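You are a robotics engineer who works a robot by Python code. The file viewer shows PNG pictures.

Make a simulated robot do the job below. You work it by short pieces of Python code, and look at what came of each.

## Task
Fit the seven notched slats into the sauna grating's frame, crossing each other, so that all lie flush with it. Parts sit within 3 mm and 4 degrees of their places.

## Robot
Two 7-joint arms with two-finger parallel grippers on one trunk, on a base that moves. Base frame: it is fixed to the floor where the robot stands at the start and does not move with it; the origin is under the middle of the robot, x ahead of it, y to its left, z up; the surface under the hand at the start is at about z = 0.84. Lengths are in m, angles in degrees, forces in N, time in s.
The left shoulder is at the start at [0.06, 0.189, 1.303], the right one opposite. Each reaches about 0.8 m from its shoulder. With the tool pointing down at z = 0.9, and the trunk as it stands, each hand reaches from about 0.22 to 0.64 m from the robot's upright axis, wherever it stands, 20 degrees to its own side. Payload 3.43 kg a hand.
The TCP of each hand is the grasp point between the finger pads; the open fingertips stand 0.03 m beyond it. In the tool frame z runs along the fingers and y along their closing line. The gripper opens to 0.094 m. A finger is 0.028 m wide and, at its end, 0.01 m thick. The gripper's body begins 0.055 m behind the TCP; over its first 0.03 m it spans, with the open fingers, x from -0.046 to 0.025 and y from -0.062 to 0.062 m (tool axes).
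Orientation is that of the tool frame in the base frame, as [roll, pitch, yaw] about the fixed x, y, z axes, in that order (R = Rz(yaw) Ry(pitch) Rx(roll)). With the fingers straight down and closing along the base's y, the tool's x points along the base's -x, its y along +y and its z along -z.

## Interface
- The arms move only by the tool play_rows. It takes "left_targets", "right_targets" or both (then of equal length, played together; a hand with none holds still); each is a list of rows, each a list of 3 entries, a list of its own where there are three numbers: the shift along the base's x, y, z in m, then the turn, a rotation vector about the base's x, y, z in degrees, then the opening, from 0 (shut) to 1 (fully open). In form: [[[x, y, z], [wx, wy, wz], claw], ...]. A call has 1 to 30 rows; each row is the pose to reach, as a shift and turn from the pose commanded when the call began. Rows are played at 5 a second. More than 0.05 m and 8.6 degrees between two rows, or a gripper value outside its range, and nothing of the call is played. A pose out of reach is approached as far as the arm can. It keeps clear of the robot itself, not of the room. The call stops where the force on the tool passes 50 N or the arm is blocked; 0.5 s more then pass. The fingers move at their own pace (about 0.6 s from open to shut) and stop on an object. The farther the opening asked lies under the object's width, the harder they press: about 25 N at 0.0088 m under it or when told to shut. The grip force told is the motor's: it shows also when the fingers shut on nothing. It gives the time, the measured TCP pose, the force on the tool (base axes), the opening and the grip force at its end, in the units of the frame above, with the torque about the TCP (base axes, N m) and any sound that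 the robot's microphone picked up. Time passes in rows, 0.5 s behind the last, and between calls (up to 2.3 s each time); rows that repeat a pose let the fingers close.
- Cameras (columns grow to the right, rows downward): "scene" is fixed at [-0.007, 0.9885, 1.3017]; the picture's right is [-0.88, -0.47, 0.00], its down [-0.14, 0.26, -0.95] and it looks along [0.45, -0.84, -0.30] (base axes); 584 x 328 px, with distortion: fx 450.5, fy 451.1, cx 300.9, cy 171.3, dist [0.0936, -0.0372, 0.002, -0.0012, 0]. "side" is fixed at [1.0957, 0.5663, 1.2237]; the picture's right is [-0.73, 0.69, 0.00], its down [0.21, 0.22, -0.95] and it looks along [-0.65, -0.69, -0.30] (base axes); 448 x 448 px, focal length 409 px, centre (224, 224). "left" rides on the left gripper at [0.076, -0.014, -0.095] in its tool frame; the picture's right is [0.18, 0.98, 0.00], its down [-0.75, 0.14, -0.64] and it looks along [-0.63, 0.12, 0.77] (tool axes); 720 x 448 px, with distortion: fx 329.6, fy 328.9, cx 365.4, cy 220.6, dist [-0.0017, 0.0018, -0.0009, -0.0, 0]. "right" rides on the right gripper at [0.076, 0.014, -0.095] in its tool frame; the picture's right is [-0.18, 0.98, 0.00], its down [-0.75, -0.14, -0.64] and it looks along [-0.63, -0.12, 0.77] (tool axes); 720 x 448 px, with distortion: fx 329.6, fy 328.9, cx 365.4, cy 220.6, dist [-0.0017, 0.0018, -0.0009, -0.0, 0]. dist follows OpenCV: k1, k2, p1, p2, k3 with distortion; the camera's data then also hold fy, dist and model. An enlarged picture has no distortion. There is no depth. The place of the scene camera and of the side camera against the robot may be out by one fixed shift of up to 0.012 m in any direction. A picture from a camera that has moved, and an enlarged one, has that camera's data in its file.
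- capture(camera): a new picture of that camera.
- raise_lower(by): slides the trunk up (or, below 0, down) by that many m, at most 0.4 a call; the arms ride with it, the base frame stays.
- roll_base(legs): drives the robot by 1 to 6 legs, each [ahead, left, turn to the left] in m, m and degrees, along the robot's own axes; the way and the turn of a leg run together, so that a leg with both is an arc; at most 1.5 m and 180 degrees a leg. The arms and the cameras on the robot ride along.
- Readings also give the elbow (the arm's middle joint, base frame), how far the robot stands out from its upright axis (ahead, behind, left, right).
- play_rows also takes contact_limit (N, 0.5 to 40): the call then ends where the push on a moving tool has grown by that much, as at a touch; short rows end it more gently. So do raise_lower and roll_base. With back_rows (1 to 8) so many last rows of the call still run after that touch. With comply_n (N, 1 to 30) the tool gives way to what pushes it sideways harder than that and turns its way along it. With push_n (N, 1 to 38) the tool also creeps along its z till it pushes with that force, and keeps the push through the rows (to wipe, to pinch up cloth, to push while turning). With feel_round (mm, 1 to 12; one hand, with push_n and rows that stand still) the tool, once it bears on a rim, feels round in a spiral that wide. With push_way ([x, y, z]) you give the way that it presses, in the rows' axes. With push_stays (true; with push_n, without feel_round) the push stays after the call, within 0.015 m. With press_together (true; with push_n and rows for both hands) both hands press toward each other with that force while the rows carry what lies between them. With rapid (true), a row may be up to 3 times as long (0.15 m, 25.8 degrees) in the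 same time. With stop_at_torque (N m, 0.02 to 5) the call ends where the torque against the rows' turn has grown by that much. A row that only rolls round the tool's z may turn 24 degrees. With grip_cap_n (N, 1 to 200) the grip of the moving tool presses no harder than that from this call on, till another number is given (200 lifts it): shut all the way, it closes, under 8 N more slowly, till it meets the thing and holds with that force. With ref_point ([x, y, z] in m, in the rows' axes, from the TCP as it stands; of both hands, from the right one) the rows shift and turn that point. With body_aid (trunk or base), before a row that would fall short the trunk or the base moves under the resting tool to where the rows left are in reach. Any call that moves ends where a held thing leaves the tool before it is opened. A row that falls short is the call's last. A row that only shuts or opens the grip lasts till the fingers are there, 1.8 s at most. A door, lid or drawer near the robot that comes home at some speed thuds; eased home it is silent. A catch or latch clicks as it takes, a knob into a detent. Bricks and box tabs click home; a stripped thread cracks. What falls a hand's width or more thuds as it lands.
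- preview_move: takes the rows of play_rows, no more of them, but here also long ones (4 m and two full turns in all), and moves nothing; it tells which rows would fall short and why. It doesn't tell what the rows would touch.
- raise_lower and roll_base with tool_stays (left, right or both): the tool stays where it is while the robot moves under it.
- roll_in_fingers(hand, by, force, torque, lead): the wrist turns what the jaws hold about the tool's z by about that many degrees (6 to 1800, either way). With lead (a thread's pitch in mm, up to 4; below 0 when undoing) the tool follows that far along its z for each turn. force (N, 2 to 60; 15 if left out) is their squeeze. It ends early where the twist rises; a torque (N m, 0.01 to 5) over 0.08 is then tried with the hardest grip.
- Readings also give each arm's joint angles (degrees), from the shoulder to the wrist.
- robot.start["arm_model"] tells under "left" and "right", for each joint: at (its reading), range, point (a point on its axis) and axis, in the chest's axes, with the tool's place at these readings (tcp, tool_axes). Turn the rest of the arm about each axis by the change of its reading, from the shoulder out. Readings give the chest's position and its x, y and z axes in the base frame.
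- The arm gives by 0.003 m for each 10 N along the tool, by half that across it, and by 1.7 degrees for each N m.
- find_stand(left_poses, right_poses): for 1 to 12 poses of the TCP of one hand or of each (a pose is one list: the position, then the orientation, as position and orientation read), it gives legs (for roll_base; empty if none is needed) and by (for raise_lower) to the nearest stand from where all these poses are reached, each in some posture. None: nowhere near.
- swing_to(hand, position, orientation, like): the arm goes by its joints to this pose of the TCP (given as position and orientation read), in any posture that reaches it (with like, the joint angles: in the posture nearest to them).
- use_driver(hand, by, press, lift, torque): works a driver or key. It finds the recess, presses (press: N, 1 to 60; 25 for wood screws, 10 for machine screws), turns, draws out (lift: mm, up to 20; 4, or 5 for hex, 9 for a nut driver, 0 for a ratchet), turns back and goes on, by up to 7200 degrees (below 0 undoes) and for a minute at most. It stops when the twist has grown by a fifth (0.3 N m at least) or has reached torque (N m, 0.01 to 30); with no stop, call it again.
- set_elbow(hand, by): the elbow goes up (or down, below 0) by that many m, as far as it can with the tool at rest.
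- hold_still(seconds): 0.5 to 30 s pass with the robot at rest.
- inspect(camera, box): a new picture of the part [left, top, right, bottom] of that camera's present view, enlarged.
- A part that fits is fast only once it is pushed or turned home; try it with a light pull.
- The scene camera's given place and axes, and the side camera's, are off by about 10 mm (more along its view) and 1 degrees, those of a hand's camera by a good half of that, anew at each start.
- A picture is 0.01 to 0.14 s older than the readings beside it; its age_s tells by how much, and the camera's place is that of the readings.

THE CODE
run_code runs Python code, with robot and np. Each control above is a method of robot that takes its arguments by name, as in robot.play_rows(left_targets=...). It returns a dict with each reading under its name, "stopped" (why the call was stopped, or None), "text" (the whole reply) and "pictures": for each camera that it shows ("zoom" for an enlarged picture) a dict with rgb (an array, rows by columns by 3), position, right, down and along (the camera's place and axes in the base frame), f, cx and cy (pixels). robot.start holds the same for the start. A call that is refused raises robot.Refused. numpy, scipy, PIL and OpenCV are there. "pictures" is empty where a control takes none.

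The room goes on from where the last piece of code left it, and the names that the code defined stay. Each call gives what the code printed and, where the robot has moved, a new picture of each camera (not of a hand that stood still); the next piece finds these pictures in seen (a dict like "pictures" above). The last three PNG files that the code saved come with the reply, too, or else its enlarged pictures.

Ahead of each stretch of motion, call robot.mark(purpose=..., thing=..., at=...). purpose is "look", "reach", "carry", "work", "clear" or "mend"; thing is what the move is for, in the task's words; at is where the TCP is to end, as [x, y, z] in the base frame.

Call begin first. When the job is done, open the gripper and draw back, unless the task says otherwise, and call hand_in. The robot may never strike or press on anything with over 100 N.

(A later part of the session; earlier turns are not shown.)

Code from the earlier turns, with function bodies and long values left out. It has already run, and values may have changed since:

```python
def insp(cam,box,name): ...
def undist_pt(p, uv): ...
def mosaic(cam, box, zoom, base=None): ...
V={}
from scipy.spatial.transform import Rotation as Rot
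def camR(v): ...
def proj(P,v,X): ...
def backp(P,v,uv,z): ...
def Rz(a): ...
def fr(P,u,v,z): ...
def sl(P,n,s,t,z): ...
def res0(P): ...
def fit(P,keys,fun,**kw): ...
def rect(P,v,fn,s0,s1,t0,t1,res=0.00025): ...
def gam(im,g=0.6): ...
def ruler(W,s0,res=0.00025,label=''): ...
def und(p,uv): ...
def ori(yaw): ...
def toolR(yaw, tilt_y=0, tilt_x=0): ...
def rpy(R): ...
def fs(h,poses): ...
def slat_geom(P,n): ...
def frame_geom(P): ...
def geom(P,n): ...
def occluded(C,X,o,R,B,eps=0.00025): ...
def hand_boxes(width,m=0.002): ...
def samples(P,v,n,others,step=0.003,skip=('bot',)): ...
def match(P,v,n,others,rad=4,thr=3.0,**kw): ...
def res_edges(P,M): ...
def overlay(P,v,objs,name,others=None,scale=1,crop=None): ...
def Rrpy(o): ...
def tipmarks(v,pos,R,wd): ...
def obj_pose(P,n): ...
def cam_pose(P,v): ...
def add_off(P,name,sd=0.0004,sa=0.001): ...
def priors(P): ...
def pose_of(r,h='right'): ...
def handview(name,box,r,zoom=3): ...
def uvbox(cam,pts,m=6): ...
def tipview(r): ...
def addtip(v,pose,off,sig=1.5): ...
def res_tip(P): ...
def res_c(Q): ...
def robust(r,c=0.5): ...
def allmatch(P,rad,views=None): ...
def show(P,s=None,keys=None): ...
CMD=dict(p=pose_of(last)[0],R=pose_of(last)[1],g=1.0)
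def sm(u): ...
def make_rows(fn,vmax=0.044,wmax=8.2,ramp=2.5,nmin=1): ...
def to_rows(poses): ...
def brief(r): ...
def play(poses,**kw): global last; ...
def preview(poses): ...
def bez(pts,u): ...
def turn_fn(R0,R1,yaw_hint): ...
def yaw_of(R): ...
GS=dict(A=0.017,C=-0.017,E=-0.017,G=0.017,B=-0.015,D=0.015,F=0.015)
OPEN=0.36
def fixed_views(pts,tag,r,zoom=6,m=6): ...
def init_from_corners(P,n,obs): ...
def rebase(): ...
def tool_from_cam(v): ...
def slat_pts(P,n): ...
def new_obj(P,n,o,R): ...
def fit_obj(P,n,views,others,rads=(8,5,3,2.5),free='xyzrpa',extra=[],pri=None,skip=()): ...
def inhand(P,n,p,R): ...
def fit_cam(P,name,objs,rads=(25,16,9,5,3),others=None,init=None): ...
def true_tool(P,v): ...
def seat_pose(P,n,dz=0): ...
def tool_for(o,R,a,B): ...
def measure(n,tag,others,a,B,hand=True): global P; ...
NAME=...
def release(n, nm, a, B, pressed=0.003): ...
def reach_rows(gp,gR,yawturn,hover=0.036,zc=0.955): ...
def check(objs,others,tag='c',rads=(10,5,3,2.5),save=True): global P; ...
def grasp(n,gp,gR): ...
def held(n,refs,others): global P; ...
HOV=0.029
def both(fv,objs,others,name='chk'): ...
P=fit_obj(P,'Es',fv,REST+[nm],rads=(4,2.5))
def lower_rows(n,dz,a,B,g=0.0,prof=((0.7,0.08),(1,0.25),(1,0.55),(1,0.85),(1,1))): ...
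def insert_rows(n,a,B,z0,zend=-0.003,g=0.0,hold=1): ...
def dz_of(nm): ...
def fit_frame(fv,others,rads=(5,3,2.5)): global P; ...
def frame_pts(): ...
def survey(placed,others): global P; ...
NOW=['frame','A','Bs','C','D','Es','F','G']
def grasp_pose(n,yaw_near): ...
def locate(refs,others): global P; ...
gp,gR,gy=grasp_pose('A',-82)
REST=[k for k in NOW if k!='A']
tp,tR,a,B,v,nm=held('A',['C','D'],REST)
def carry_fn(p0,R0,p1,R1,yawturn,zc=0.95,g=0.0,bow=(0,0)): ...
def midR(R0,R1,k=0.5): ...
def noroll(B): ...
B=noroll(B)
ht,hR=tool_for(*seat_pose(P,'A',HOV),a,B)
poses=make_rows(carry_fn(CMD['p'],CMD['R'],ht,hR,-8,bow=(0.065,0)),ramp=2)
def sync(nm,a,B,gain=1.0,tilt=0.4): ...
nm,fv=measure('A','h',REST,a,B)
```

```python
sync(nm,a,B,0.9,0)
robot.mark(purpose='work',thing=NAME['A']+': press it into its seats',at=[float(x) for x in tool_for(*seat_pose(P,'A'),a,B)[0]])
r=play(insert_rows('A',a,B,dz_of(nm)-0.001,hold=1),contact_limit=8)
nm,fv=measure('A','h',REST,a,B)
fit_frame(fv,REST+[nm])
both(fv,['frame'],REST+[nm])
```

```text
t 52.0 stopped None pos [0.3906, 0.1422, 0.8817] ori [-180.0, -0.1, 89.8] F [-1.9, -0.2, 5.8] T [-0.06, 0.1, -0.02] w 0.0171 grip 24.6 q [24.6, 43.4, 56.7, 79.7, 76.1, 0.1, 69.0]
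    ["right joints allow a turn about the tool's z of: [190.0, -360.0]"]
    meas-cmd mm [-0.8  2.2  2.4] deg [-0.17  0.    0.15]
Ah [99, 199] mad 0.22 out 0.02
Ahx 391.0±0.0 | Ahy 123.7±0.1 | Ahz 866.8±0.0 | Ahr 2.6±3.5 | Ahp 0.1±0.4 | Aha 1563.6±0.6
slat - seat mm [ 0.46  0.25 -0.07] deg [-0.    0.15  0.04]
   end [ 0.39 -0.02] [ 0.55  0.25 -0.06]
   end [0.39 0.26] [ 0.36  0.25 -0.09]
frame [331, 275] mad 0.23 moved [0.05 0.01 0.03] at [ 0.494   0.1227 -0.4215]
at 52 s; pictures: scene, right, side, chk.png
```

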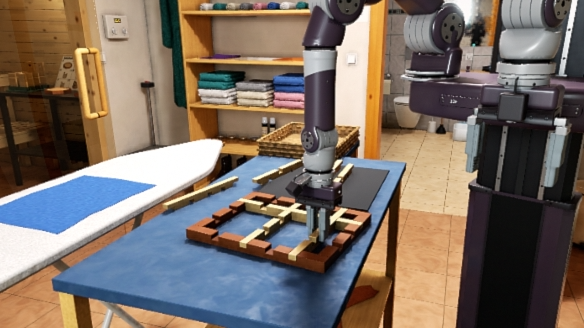

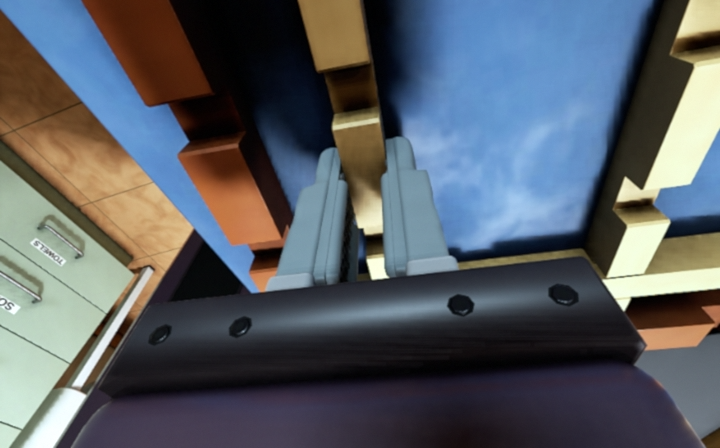

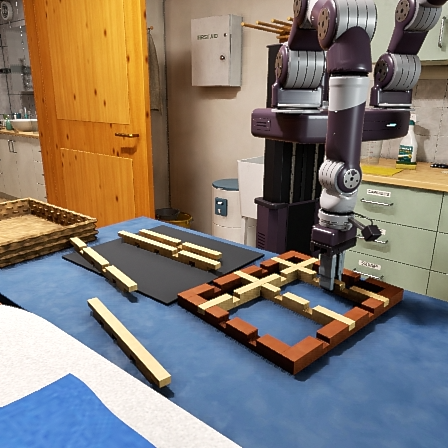

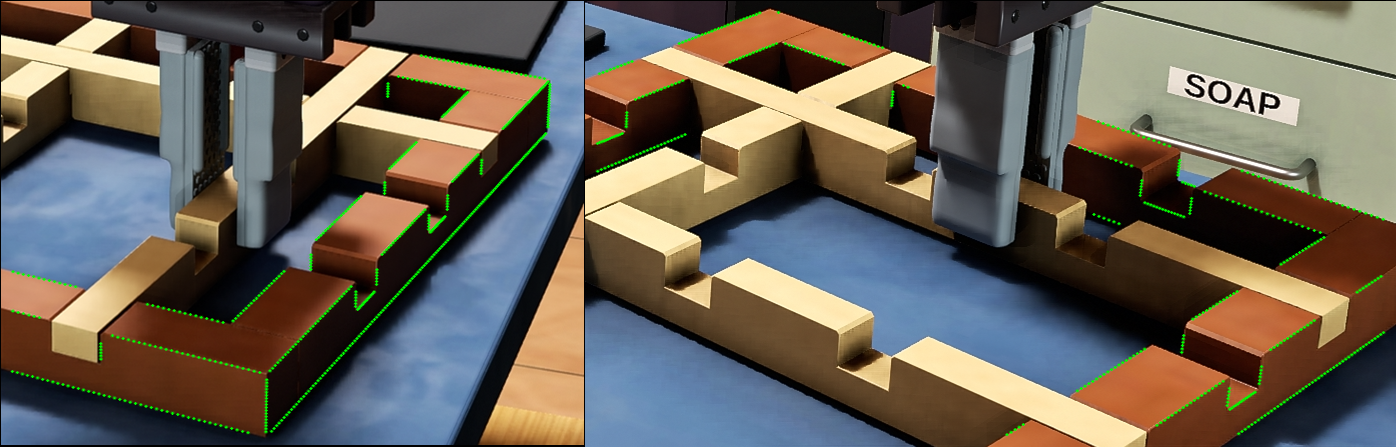

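```python
new_obj(P,'As',*obj_pose(P,nm))
release('A',nm,a,B)
NOW=['frame','As','Bs','C','D','Es','F','G']
gp,gR,gy=grasp_pose('F',-95); print(gp,gy)
poses=reach_rows(gp,gR,gy-yaw_of(CMD['R']),zc=0.965); preview(poses)
pv=robot.preview_move(right_targets=to_rows(poses+[(gp,gR,OPEN)]))['text']; print(pv)
if 'every row is in reach' in pv:
    robot.mark(purpose='reach',thing=NAME['F'],at=[float(x) for x in gp])
    play(poses)
    survey('EBA',NOW)
    check(['F'],NOW)
    tp,tR,v=locate(['C','D','F'],NOW)
```

```text
t 53.5 stopped None pos [0.3906, 0.1406, 0.9186] ori [-180.0, -0.1, 89.8] F [0.6, -0.3, 0.7] T [-0.01, 0.01, 0.01] w 0.0341 grip 0.2 q [24.4, 38.1, 51.7, 90.0, 76.2, 0.1, 69.1]
    ["right joints allow a turn about the tool's z of: [190.0, -360.0]"]
    meas-cmd mm [-0.8  0.6  1.3] deg [-0.17  0.    0.15]
[ 0.70231899 -0.25715414  0.88577041] -95.31047799009738
15 rows: every row is in reach
every row is in reach
t 58.3 stopped None pos [0.7014, -0.2542, 0.9228] ori [179.9, 0.0, 84.4] F [-0.1, -0.6, 0.5] T [-0.02, -0.04, 0.0] w 0.0341 grip 0.1 q [97.3, 78.2, 1.4, 65.2, 0.2, 35.2, 77.5]
    ["right joints allow a turn about the tool's z of: [90.0, -250.0]"]
    meas-cmd mm [-0.9  3.   1. ] deg [-0.01 -0.1  -0.29]
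frame [893, 959] mad 0.25 moved [ 0.02 -0.   -0.02] at [ 0.494   0.1227 -0.4389]
E ends - seat mm [[0.1, 0.0, -0.1], [0.0, 0.0, -0.0]] Es [197, 209] mad 0.24 out 0.00
B ends - seat mm [[0.0, 0.3, -0.0], [0.0, -0.5, -0.1]] Bs [266, 240] mad 0.14 out 0.01
A ends - seat mm [[0.5, 0.3, -0.0], [0.4, 0.3, -0.0]] As [206, 248] mad 0.24 out 0.00
F [411, 379] mad 0.32 out 0.03
Fx 700.1±0.0 | Fy -272.0±0.1 | Fa 1478.2±0.2
    F moved mm [-0.05  0.02  0.  ] deg 0.00
right14 341 mad 0.46
oright14_d0 -2.0±0.2 | oright14_d1 0.7±0.2 | oright14_d2 0.8±0.2 | oright14_a0 -2.5±0.9 | oright14_a1 -1.0±1.0 | oright14_a2 1.3±0.6
true [ 0.7    -0.2542  0.924 ] true-cmd [-2.4  2.9  2.2] [ 0.1  -0.02 -0.13]
at 58 s; pictures: scene, right, side, chk.png
```

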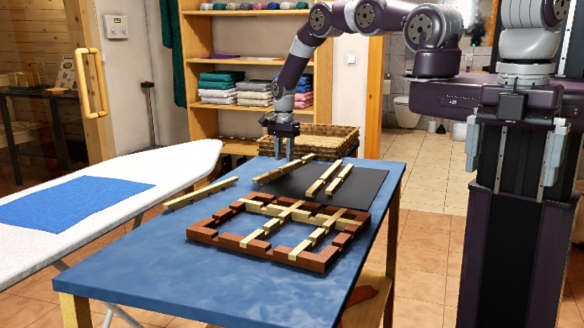

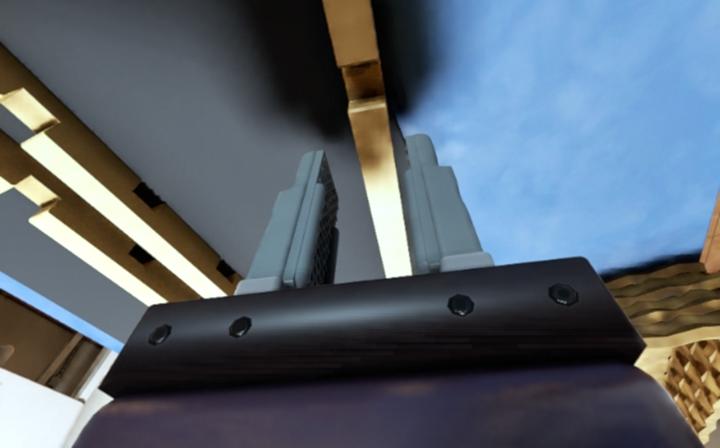

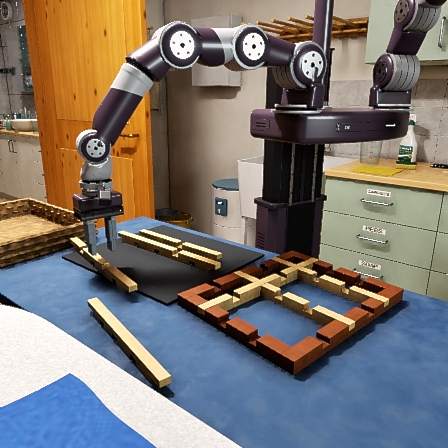

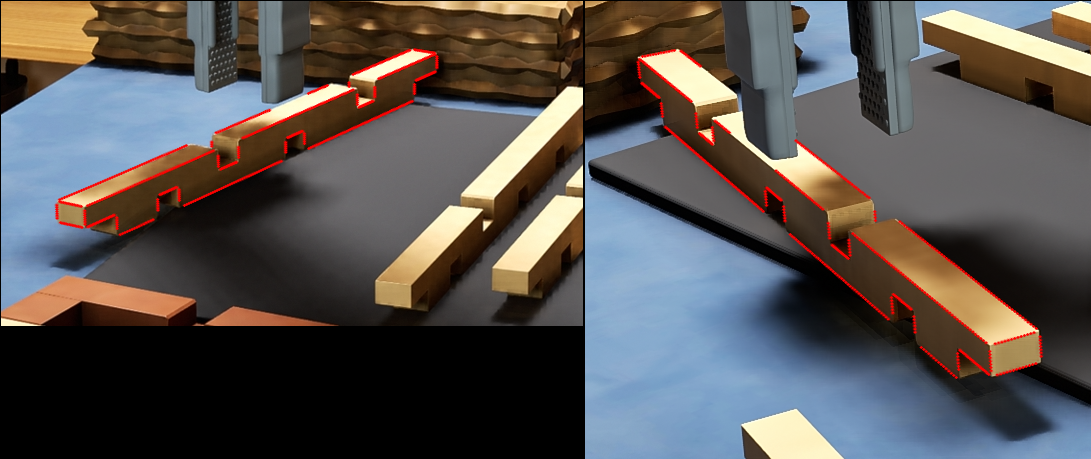

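```python
CMD.update(p=CMD['p']+0.65*(tp-CMD['p']))
gp,gR,gy=grasp_pose('F',-95)
grasp('F',gp,gR)
REST=[k for k in NOW if k!='F']
tp,tR,a,B,v,nm=held('F',['C','D'],REST)
B=noroll(B); ht,hR=tool_for(*seat_pose(P,'F',HOV),a,B); print(ht,yaw_of(hR),rpy(hR))
CMD.update(p=(tp+CMD['p'])/2,R=midR(gR,tR))
poses=make_rows(carry_fn(CMD['p'],CMD['R'],ht,hR,95),ramp=2); preview(poses)
for uv in [(645,92),(880,112),(1115,130)]: print('basket',backp(P,V['scene'],uv,0.84).round(3))
for q in poses:
    o=q[0]+q[1]@a; d=(q[1]@B)[:,0]; print(q[0].round(3),round(yaw_of(q[1]),1),(o-d*.175).round(3),(o+d*.175).round(3))
overlay(P,v,REST+[nm],'ov1',scale=0.6)
```

```text
t 60.4 stopped None pos [0.7037, -0.2558, 0.8836] ori [179.9, 0.2, 84.4] F [-1.2, 0.3, 0.6] T [-0.04, -0.04, -0.03] w 0.0172 grip 25.4 q [97.4, 85.5, 0.7, 58.1, -0.2, 35.3, 77.7]
    ["right joints allow a turn about the tool's z of: [90.0, -250.0]"]
    meas-cmd mm [ 1.4  1.3 -2.2] deg [-0.21 -0.08 -0.29]
Fg [367, 279] mad 0.27 out 0.03
Fgx 699.7±0.0 | Fgy -271.6±0.1 | Fgz 871.7±0.0 | Fgr -4.2±2.9 | Fgp -0.1±0.2 | Fga 1476.1±0.3
moved in grasp [-0.47  0.45 -0.07] deg -0.12
right15 120 mad 1.13
oright15_d0 -2.2±0.2 | oright15_d1 5.1±0.4 | oright15_d2 1.2±0.4 | oright15_a0 -9.2±2.6 | oright15_a1 3.0±2.1 | oright15_a2 24.3±1.1
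true [ 0.7029 -0.2523  0.8861] true-cmd [0.6 4.8 0.3] [-0.55  0.1   1.13]
in hand [-19.29  -1.82  14.61] [[0.9997, 0.0218, -0.0098], [0.0217, -0.9998, -0.0052], [-0.0099, 0.0049, -0.9999]]
[0.4750086  0.17996226 0.91025063] 0.8063692642560862 [-179.9876682131471, 0.5673331431767442, -179.19363073574394]
18 rows: every row is in reach
basket [ 0.915 -0.432  0.84 ]
basket [ 0.757 -0.459  0.84 ]
basket [ 0.609 -0.488  0.84 ]
[ 0.703 -0.255  0.89 ] -94.7 [ 0.681 -0.448  0.875] [ 0.717 -0.1    0.876]
[ 0.703 -0.255  0.903] -94.7 [ 0.681 -0.448  0.887] [ 0.717 -0.1    0.889]
[ 0.702 -0.253  0.926] -94.4 [ 0.681 -0.446  0.911] [ 0.716 -0.098  0.913]
[ 0.687 -0.225  0.946] -88.2 [ 0.687 -0.42   0.93 ] [ 0.684 -0.07   0.932]
[ 0.668 -0.188  0.95 ] -80.1 [ 0.696 -0.381  0.935] [ 0.643 -0.035  0.936]
[ 0.648 -0.151  0.95 ] -72.0 [ 0.703 -0.338  0.935] [ 0.602 -0.003  0.936]
[ 0.629 -0.115  0.95 ] -63.9 [ 0.71  -0.292  0.935] [0.563 0.026 0.936]
[ 0.61  -0.078  0.95 ] -55.8 [ 0.714 -0.242  0.935] [0.524 0.052 0.936]
[ 0.591 -0.041  0.95 ] -47.7 [ 0.717 -0.188  0.935] [0.487 0.076 0.936]
[ 0.571 -0.004  0.95 ] -39.6 [ 0.717 -0.132  0.935] [0.453 0.097 0.936]
[0.552 0.033 0.95 ] -31.5 [ 0.715 -0.073  0.935] [0.42  0.116 0.936]
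[0.533 0.07  0.95 ] -23.4 [ 0.709 -0.013  0.935] [0.391 0.133 0.936]
[0.514 0.106 0.95 ] -15.5 [0.7   0.048 0.935] [0.365 0.149 0.935]
[0.497 0.138 0.947] -8.5 [0.689 0.103 0.932] [0.344 0.163 0.933]
[0.483 0.164 0.94 ] -2.7 [0.677 0.149 0.926] [0.328 0.173 0.926]
[0.475 0.18  0.927] 0.8 [0.67  0.177 0.913] [0.32  0.18  0.913]
[0.475 0.18  0.914] 0.8 [0.669 0.177 0.9  ] [0.319 0.18  0.9  ]
[0.475 0.18  0.91 ] 0.8 [0.669 0.177 0.896] [0.319 0.18  0.896]
at 60 s; pictures: scene, right, side, ov1.png
```

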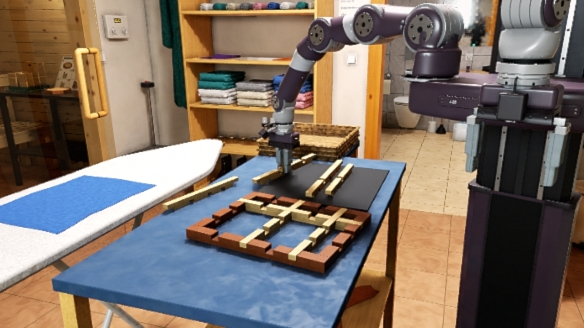

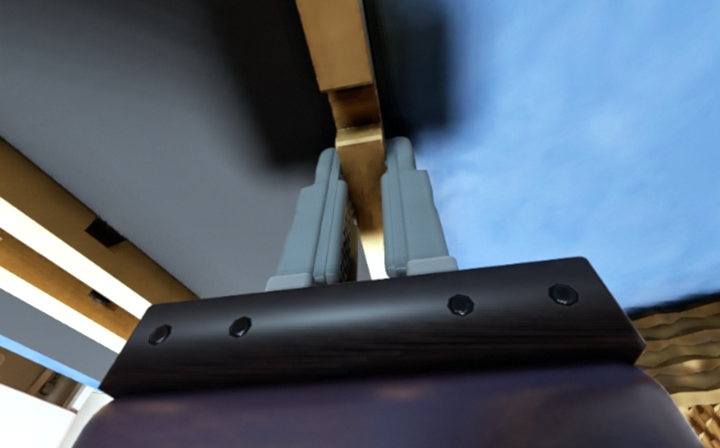

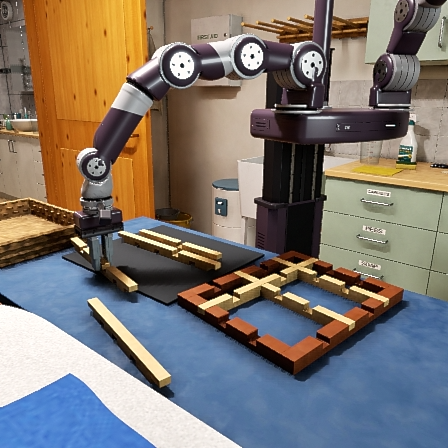

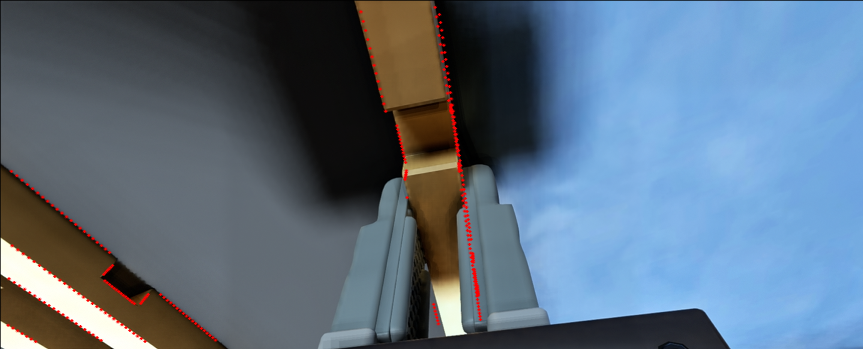

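```python
D0=np.array([-0.0013,0.0006,0.0016,0,0,0]); S0=np.array([.0004,.0004,.0004,.001,.001,.001])
def fit_cam(P,name,objs,rads=(8,5,3),others=None,init=None):
    v=V[name]
    if 'off' not in v: add_off(P,name,0.0007,0.0012)
    ks=['o%s_d%d'%(name,i) for i in range(3)]+['o%s_a%d'%(name,i) for i in range(3)]
    P=dict(P); P.update(zip(ks,D0))
    for rad in rads:
        M=[m for n in objs for m in [match(P,v,n,others or objs,rad=rad)] if m and len(m['idx'])]
        P,s=fit(P,ks,lambda Q:np.concatenate([robust(res_edges(Q,M),max(.5,rad/5)),(np.array([Q[k] for k in ks])-D0)/S0]),max_nfev=10)
    r=res_edges(P,M); print(name,len(r),'mad %.2f'%(1.48*np.median(np.abs(r)))); show(P,s,ks); return P
P=fit_cam(P,'right15',['C','D',nm],others=REST+[nm])
tp,tR=true_tool(P,v); print('true',tp.round(4),'true-gp',((tp-gp)*1000).round(1),Rot.from_matrix(tR@gR.T).as_rotvec(degrees=True).round(2))
a,B=inhand(P,nm,tp,tR); print('in hand',(a*1000).round(2),B.round(4).tolist())
overlay(P,v,REST+[nm],'ov1',scale=0.6)
```

```text
right15 108 mad 0.75
oright15_d0 -1.8±0.1 | oright15_d1 -0.4±0.2 | oright15_d2 1.8±0.2 | oright15_a0 -0.7±0.9 | oright15_a1 0.2±0.8 | oright15_a2 0.8±0.7
true [ 0.7018 -0.2565  0.886 ] true-gp [-0.4  0.7  0.2] [-0.07 -0.06 -0.22]
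in hand [-15.21  -0.73  14.29] [[1.0, -0.0017, -0.0012], [-0.0017, -1.0, -0.0031], [-0.0012, 0.0031, -1.0]]
at 60 s; pictures: ov1.png
```

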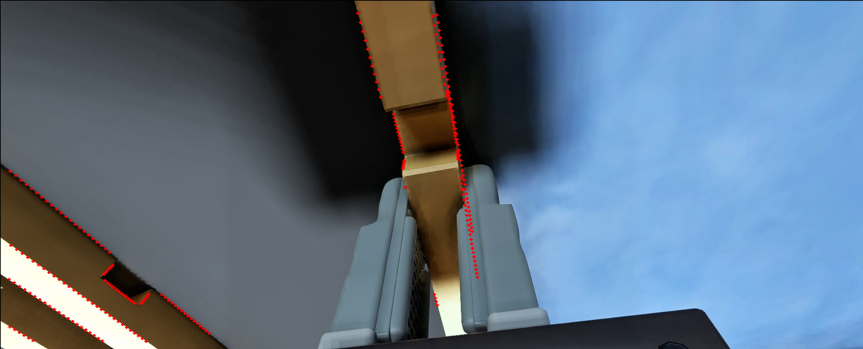

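```python
B=noroll(B); ht,hR=tool_for(*seat_pose(P,'F',HOV),a,B)
CMD.update(p=(tp+gp)/2,R=midR(gR,tR))
poses=make_rows(carry_fn(CMD['p'],CMD['R'],ht,hR,95),ramp=2)
robot.mark(purpose='carry',thing=NAME['F'],at=[float(x) for x in ht-[0,0,HOV]])
play(poses)
nm,fv=measure('F','h',REST,a,B)
fit_frame(fv,REST+[nm])
both(fv,['frame',nm],REST+[nm])
```

```text
t 65.0 stopped None pos [0.4799, 0.1778, 0.9076] ori [179.9, 0.1, 179.4] F [0.0, 0.3, -0.3] T [-0.01, 0.0, 0.02] w 0.0172 grip 24.9 q [32.4, 60.8, 18.5, 91.8, 0.4, 8.7, 47.3]
    ["right joints allow a turn about the tool's z of: [120.0, -220.0]"]
    meas-cmd mm [ 0.6 -1.5 -2.5] deg [ 0.1  -0.04 -0.06]
Fh [386, 350] mad 0.22 out 0.02
Fhx 494.4±0.0 | Fhy 176.2±0.0 | Fhz 894.7±0.0 | Fhr -0.8±2.1 | Fhp -3.0±0.3 | Fha 3130.6±0.3
slat - seat mm [-0.03 -2.23 27.88] deg [ 0.05  0.17 -0.19]
   end [0.67 0.18] [-0.04 -2.82 27.35]
   end [0.32 0.18] [-2.00e-02 -1.65e+00  2.84e+01]
frame [399, 313] mad 0.29 moved [-0.07 -0.   -0.  ] at [ 0.494   0.1227 -0.4415]
at 65 s; pictures: scene, right, side, chk.png
```

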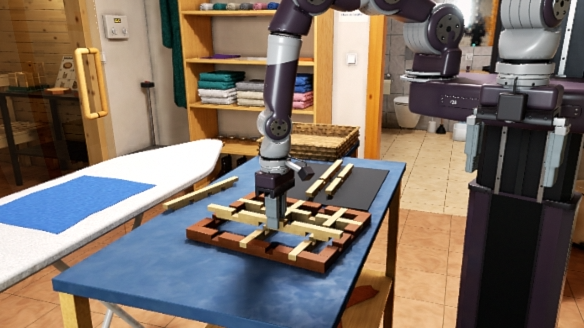

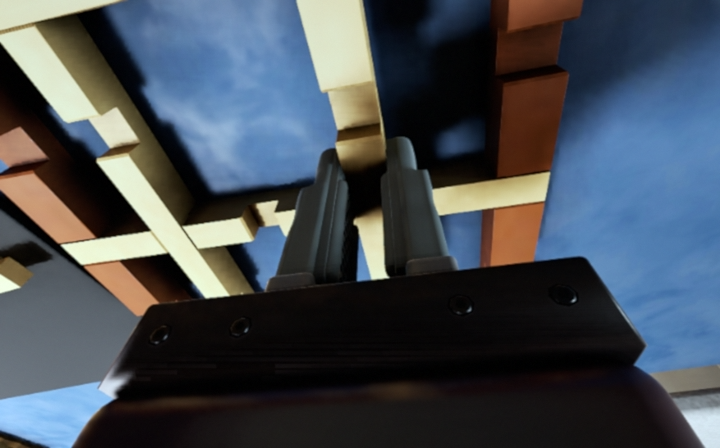

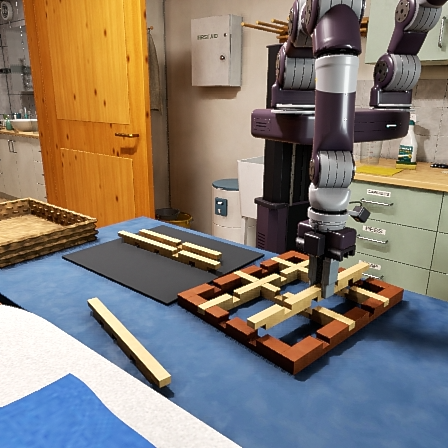

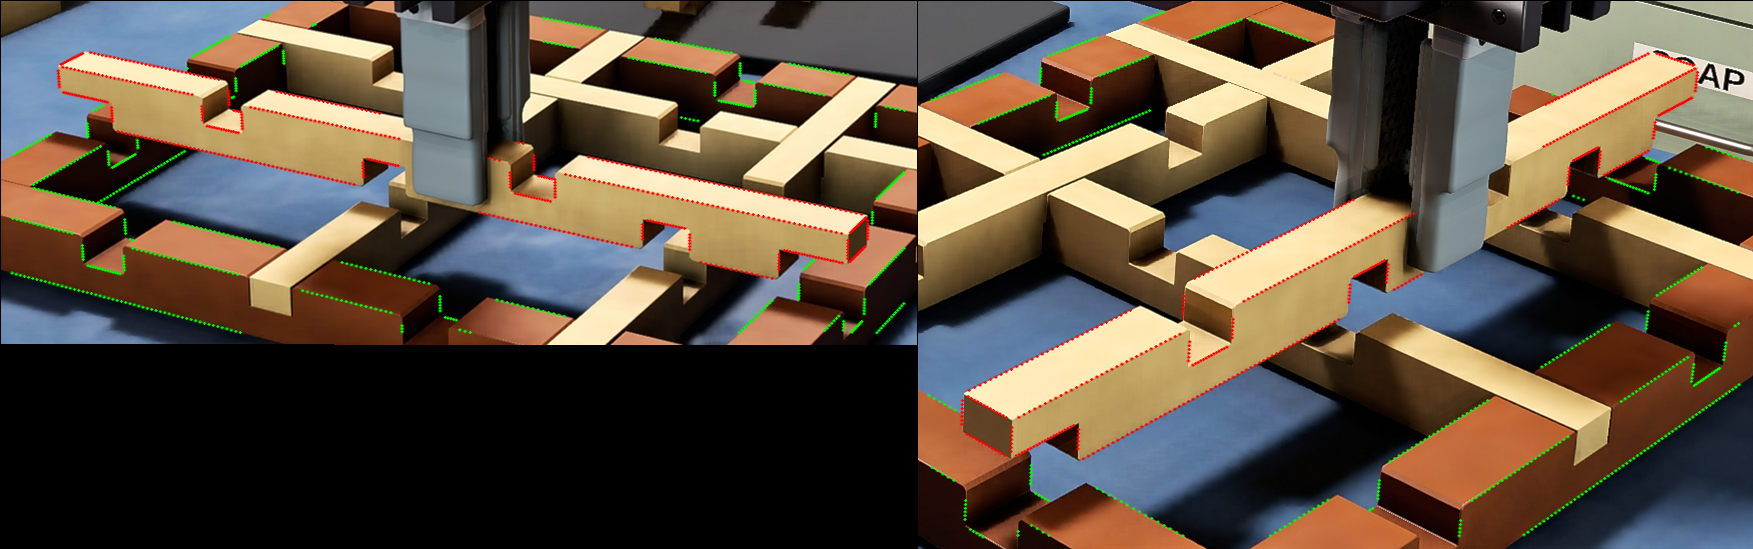

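```python
sync(nm,a,B,0.8,0)
PROF=((0.5,0.04),(0.9,0.14),(1,0.35),(1,0.65),(1,0.9),(1,1))
play(lower_rows('F',0.0155,a,B,prof=PROF),contact_limit=6)
nm,fv=measure('F','h',REST,a,B)
both(fv,[nm],REST+[nm])
```

```text
t 66.5 stopped None pos [0.4798, 0.1806, 0.8969] ori [179.9, 0.1, 179.4] F [-0.3, -0.6, -0.9] T [-0.01, -0.06, 0.03] w 0.0172 grip 24.5 q [32.2, 63.0, 18.3, 89.8, 0.2, 8.7, 47.6]
    ["right joints allow a turn about the tool's z of: [120.0, -220.0]"]
    meas-cmd mm [0.6 1.3 0.3] deg [ 0.1  -0.04 -0.06]
Fh [371, 315] mad 0.22 out 0.02
Fhx 495.0±0.0 | Fhy 178.1±0.0 | Fhz 883.8±0.0 | Fhr 0.2±2.1 | Fhp -3.1±0.3 | Fha 3130.5±0.3
slat - seat mm [ 0.63 -0.28 16.92] deg [-0.01  0.18 -0.19]
   end [0.67 0.18] [ 0.63 -0.88 16.39]
   end [0.32 0.18] [ 0.64  0.31 17.46]
at 67 s; pictures: scene, right, side, chk.png
```

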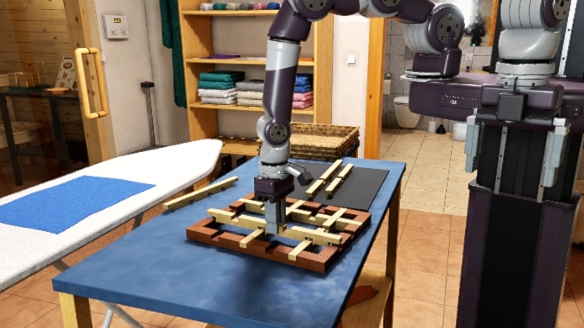

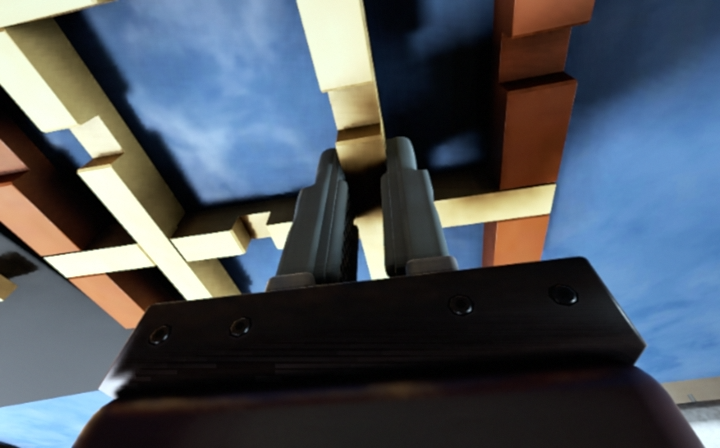

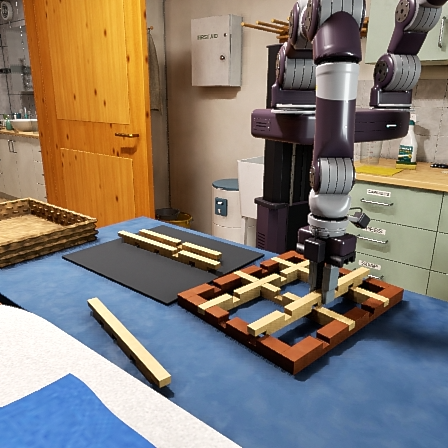

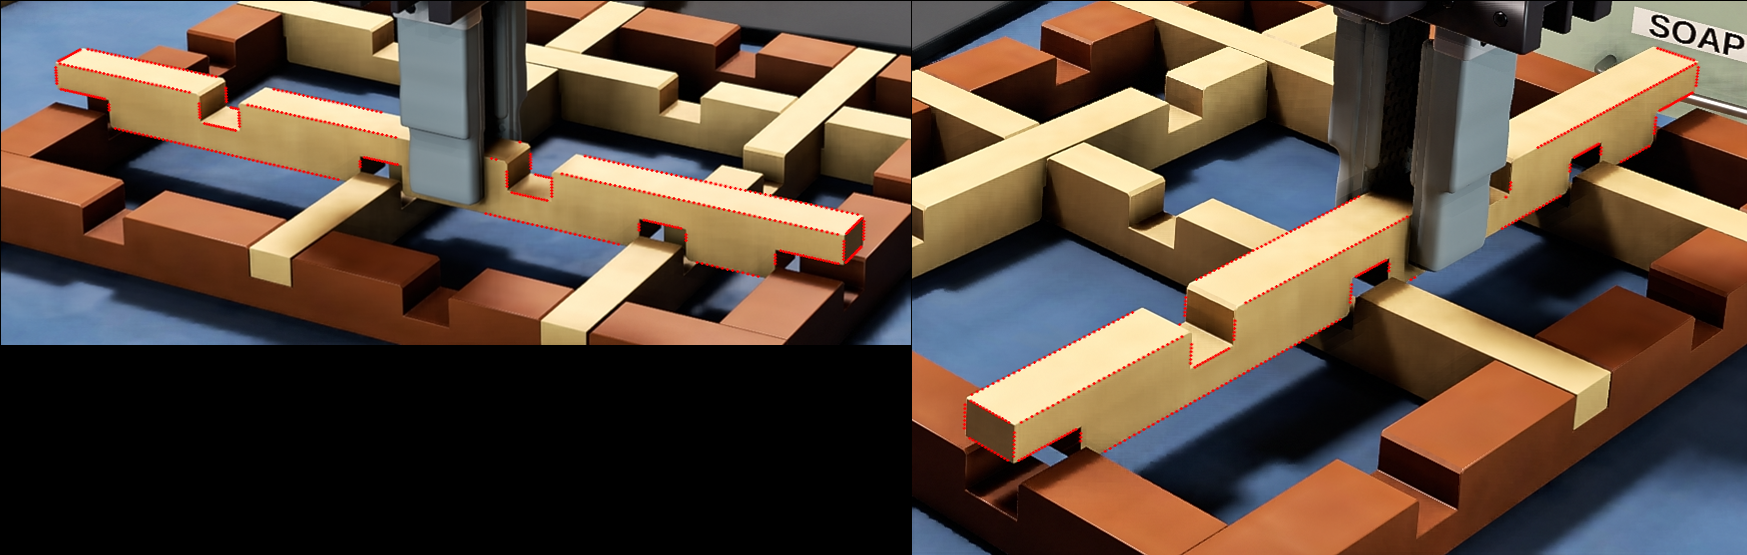

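```python
sync(nm,a,B,0.8,0)
robot.mark(purpose='work',thing=NAME['F']+': press it into its seats',at=[float(x) for x in tool_for(*seat_pose(P,'F'),a,B)[0]])
r=play(insert_rows('F',a,B,dz_of(nm)-0.001,hold=1),contact_limit=8)
nm,fv=measure('F','h',REST,a,B)
fit_frame(fv,REST+[nm])
both(fv,['frame'],REST+[nm])
```

```text
t 69.1 stopped stopped in row 10 (right hand): the force on the tool changed by as much as was asked; the commanded pose now lies on the row's line, as far along as the tool got pos [0.4797, 0.1803, 0.88] ori [180.0, 0.0, 179.7] F [0.0, -1.6, 0.4] T [-0.05, -0.27, -0.08] w 0.0172 grip 24.6 q [32.1, 66.0, 18.4, 87.1, 0.2, 8.4, 47.3]
    ["right joints allow a turn about the tool's z of: [120.0, -220.0]", "stopped in row 10 (right hand): the force on the tool changed by as much as was asked; the commanded pose now lies on the row's line, as far along as the tool got"]
    meas-cmd mm [0. 0. 0.] deg [0. 0. 0.]
Fh [246, 190] mad 0.15 out 0.02
Fhx 494.9±0.1 | Fhy 178.8±0.1 | Fhz 866.8±0.0 | Fhr -0.6±2.5 | Fhp -0.5±0.4 | Fha 3133.7±0.6
slat - seat mm [ 0.51  0.41 -0.06] deg [ 0.04  0.03 -0.01]
   end [0.67 0.18] [ 0.51  0.38 -0.15]
   end [0.32 0.18] [0.51 0.44 0.03]
frame [445, 330] mad 0.21 moved [0.04 0.11 0.01] at [ 0.494   0.1228 -0.4343]
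at 69 s; pictures: scene, right, side, chk.png
```

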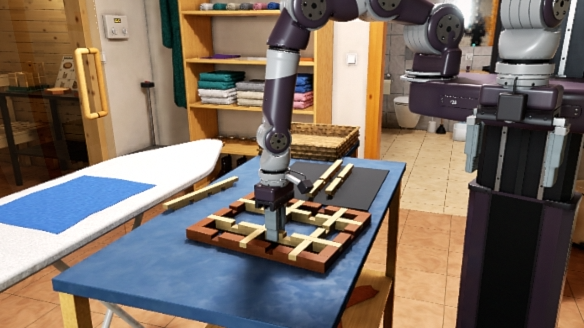

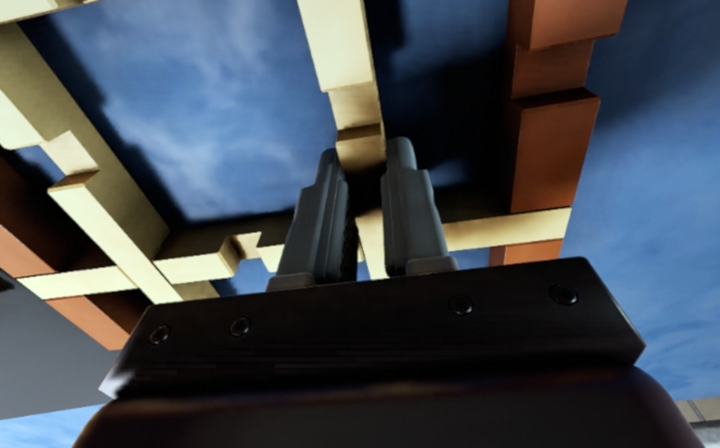

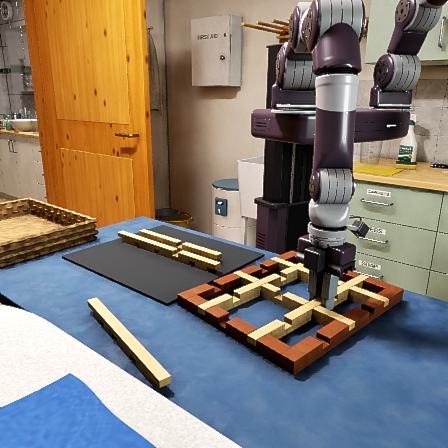

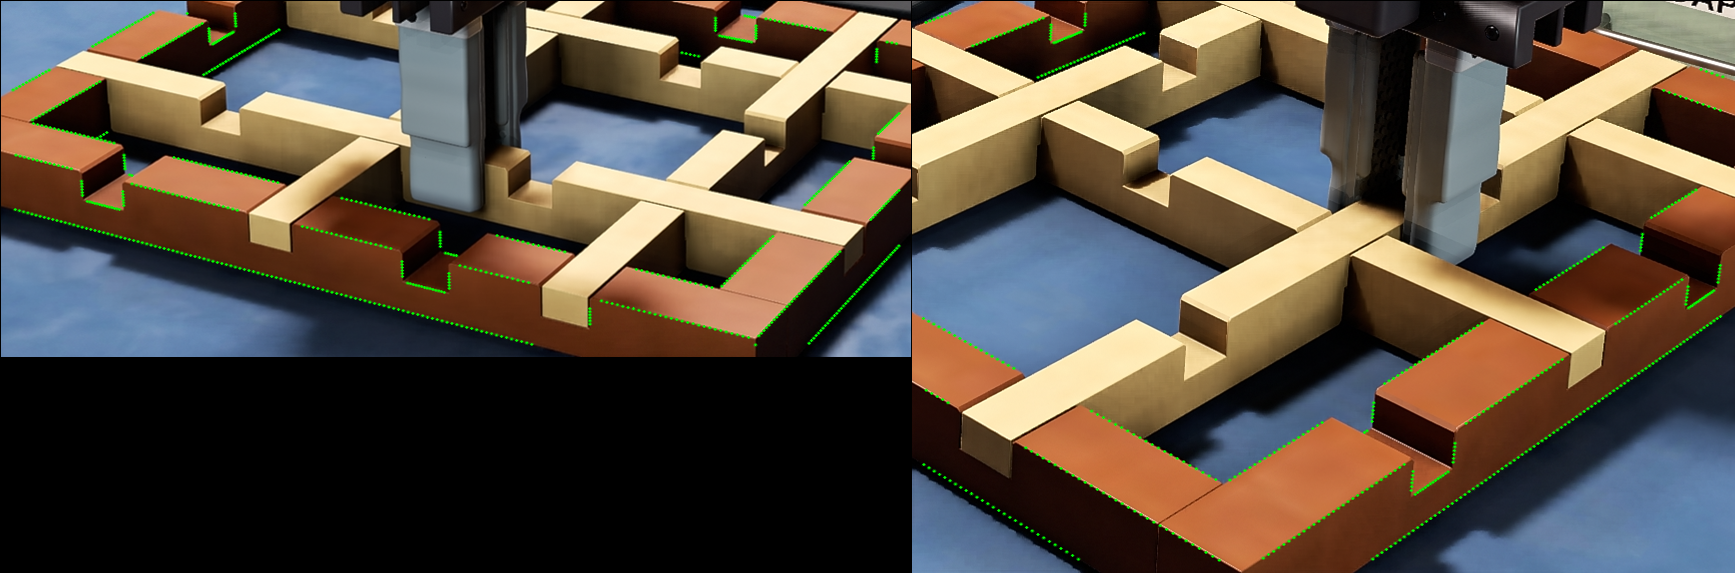

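```python
new_obj(P,'Fs',*obj_pose(P,nm))
sync(nm,a,B,1.0,0)
release('F',nm,a,B,pressed=0.0005)
NOW=['frame','As','Bs','C','D','Es','Fs','G']
gp,gR,gy=grasp_pose('C',-82); print(gp,gy)
poses=reach_rows(gp,gR,gy-yaw_of(CMD['R']))
pv=robot.preview_move(right_targets=to_rows(poses+[(gp,gR,OPEN)]))['text']; print(pv)
if 'every row is in reach' in pv:
    robot.mark(purpose='reach',thing=NAME['C'],at=[float(x) for x in gp])
    play(poses)
    survey('EBAF',NOW)
    check(['C','D'],NOW)
    tp,tR,v=locate(['C','D'],NOW)
```

```text
t 70.8 stopped None pos [0.4775, 0.1804, 0.9137] ori [180.0, -0.1, 179.7] F [-0.6, 0.5, 0.4] T [-0.03, -0.01, 0.03] w 0.0341 grip 0.1 q [32.1, 59.6, 18.7, 92.1, 0.3, 9.5, 47.2]
    ["right joints allow a turn about the tool's z of: [120.0, -220.0]"]
    meas-cmd mm [-2.2  0.7 -2.8] deg [0.   0.17 0.25]
[ 0.49916978 -0.26373868  0.88577041] -82.11147443121324
every row is in reach
t 74.2 stopped None pos [0.4987, -0.2653, 0.9209] ori [179.9, 0.2, 98.3] F [1.0, -0.5, 0.2] T [0.0, 0.02, -0.03] w 0.0341 grip 0.0 q [110.3, 54.5, 22.7, 104.0, 2.8, -1.5, 48.0]
    ["right joints allow a turn about the tool's z of: [280.0, -360.0]"]
    meas-cmd mm [-0.5 -1.6 -0.9] deg [-0.18 -0.13  0.41]
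frame [826, 904] mad 0.24 moved [0.01 0.01 0.  ] at [ 0.494   0.1228 -0.4297]
E ends - seat mm [[0.2, 0.1, -0.1], [0.0, 0.1, -0.0]] Es [154, 168] mad 0.20 out 0.00
B ends - seat mm [[0.0, 0.3, -0.0], [0.0, -0.5, -0.1]] Bs [261, 237] mad 0.15 out 0.00
A ends - seat mm [[0.4, 0.1, -0.0], [0.0, 0.1, -0.1]] As [160, 190] mad 0.18 out 0.00
F ends - seat mm [[0.5, 0.4, -0.0], [0.5, 0.3, -0.1]] Fs [284, 276] mad 0.16 out 0.02
C [293, 268] mad 0.24 out 0.02
Cx 496.1±0.0 | Cy -247.0±0.1 | Ca 1708.5±0.4
    C moved mm [-0.01 -0.03  0.  ] deg 0.00
D [379, 431] mad 0.21 out 0.01
Dx 542.4±0.0 | Dy -240.7±0.1 | Da 1708.4±0.3
    D moved mm [-0.02 -0.02  0.  ] deg -0.01
right16 187 mad 0.50
oright16_d0 0.3±0.1 | oright16_d1 0.0±0.2 | oright16_d2 0.8±0.1 | oright16_a0 -0.2±0.9 | oright16_a1 -1.9±0.9 | oright16_a2 -0.6±0.6
true [ 0.4981 -0.2651  0.9224] true-cmd [-1.1 -1.4  0.7] [-0.17 -0.02  0.48]
at 74 s; pictures: scene, right, side, chk.png
```

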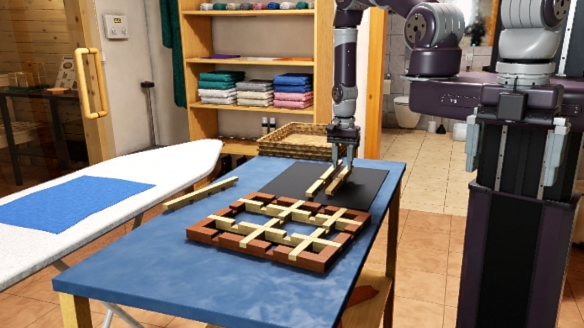

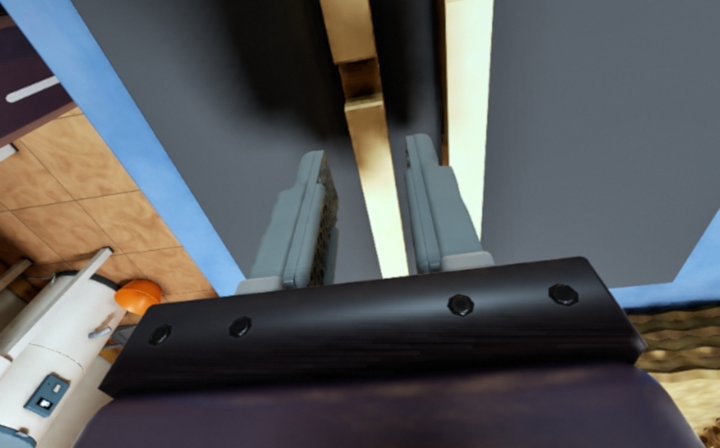

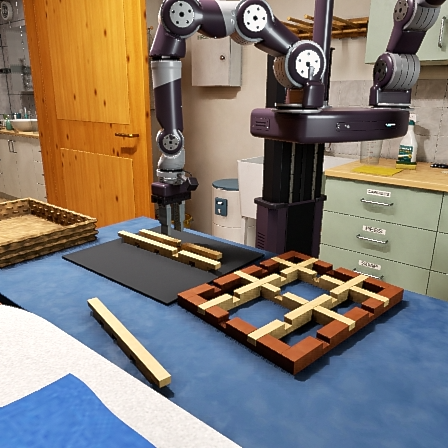

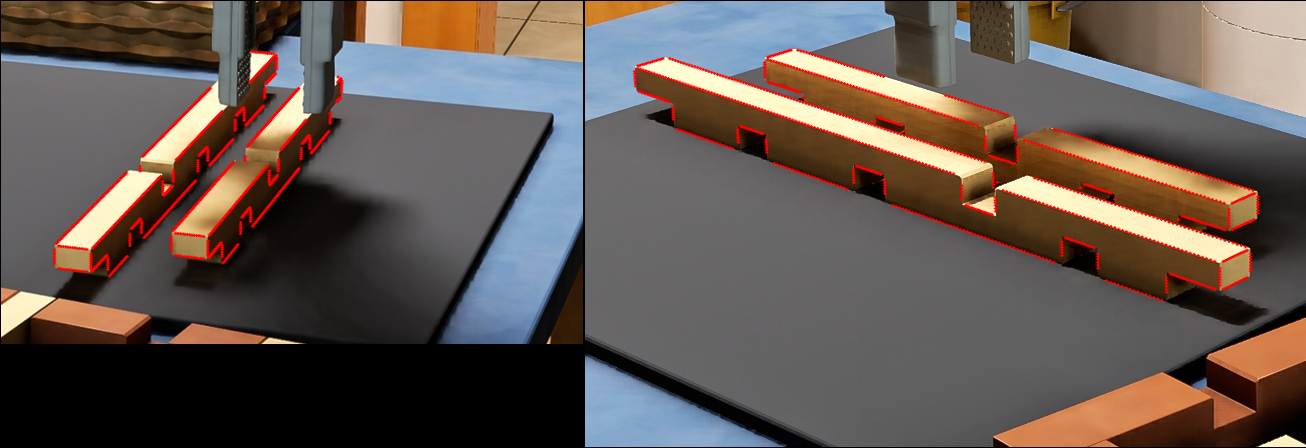

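```python
def pick_and_carry(n,yaw,turn,refs,bow=(0,0)):
    global a,B,nm,fv,REST,tp,tR
    gp,gR,gy=grasp_pose(n,yaw)
    r=grasp(n,gp,gR)
    assert not r['stopped'] and 0.0155<r['right_width']<0.0185
    REST=[k for k in NOW if k!=n]
    tp,tR,a,B,v,nm=held(n,refs,REST)
    assert abs(abs(a[0])-abs(GS[n]))<0.003 and abs(a[1]+0.00075)<0.001 and abs(B[1,0])<0.01 and abs(a[2]-0.014)<0.003
    B=noroll(B); ht,hR=tool_for(*seat_pose(P,n,HOV),a,B); print(ht,yaw_of(hR),rpy(hR))
    CMD.update(p=(tp+gp)/2,R=midR(gR,tR))
    poses=make_rows(carry_fn(CMD['p'],CMD['R'],ht,hR,turn,bow=bow),ramp=2)
    pv=robot.preview_move(right_targets=to_rows(poses))['text']; print(len(poses),pv); assert 'every row is in reach' in pv
    robot.mark(purpose='carry',thing=NAME[n],at=[float(x) for x in ht-[0,0,HOV]])
    play(poses)
    nm,fv=measure(n,'h',REST,a,B)
    fit_frame(fv,REST+[nm])
    both(fv,['frame',nm],REST+[nm])
CMD.update(p=CMD['p']+0.6*(tp-CMD['p']),R=midR(CMD['R'],tR,0.6))
pick_and_carry('C',-82,172,['D'])
```

```text
t 76.3 stopped None pos [0.4989, -0.2639, 0.8836] ori [179.8, -0.1, 97.9] F [-0.1, 0.3, 0.7] T [0.0, -0.01, 0.05] w 0.0167 grip 25.0 q [109.9, 61.1, 23.4, 98.4, -3.5, -3.1, 55.1]
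    ["right joints allow a turn about the tool's z of: [280.0, -360.0]"]
    meas-cmd mm [-0.3 -0.1 -2.2] deg [ 0.13 -0.18  0.01]
Cg [221, 240] mad 0.25 out 0.03
Cgx 496.6±0.0 | Cgy -247.1±0.1 | Cgz 871.8±0.0 | Cgr 3.0±3.6 | Cgp 0.4±0.3 | Cga 1708.9±0.5
moved in grasp [ 0.55 -0.06  0.03] deg 0.03
right17 119 mad 0.60
oright17_d0 -1.3±0.1 | oright17_d1 0.7±0.2 | oright17_d2 0.8±0.1 | oright17_a0 0.2±0.9 | oright17_a1 -0.1±0.9 | oright17_a2 -0.5±0.6
true [ 0.4996 -0.2638  0.8856] true-cmd [ 0.4 -0.  -0.2] [ 0.14 -0.09  0.01]
in hand [16.91 -0.63 13.81] [[1.0, -0.0002, 0.0027], [-0.0002, -1.0, 0.0049], [0.0027, -0.0049, -1.0]]
[0.58691647 0.13901951 0.90959962] 89.5572505132661 [-179.99996482879772, -0.15437499997696, -90.44274948673393]
27 every row is in reach
t 82.2 stopped None pos [0.5872, 0.1406, 0.9093] ori [179.9, -0.3, -90.4] F [0.1, -0.8, 0.3] T [0.02, 0.0, -0.02] w 0.0167 grip 24.6 q [46.1, 79.2, -12.1, 93.6, -0.6, 19.5, -55.5]
    ["right joints allow a turn about the tool's z of: [220.0, -110.0]"]
    meas-cmd mm [ 0.3  1.6 -0.3] deg [-0.14  0.1   0.04]
Ch [292, 306] mad 0.32 out 0.02
Chx 586.9±0.0 | Chy 122.5±0.1 | Chz 896.3±0.0 | Chr 3.4±2.4 | Chp -4.8±0.2 | Cha -1581.5±0.3
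slat - seat mm [-0.49  0.43 29.45] deg [-0.27 -0.19 -0.18]
   end [0.59 0.26] [-0.04  0.42 28.79]
   end [ 0.59 -0.02] [-0.94  0.43 30.12]
frame [164, 252] mad 0.29 moved [ 0.02 -0.03 -0.01] at [ 0.494   0.1227 -0.4375]
at 82 s; pictures: scene, right, side, chk.png
```

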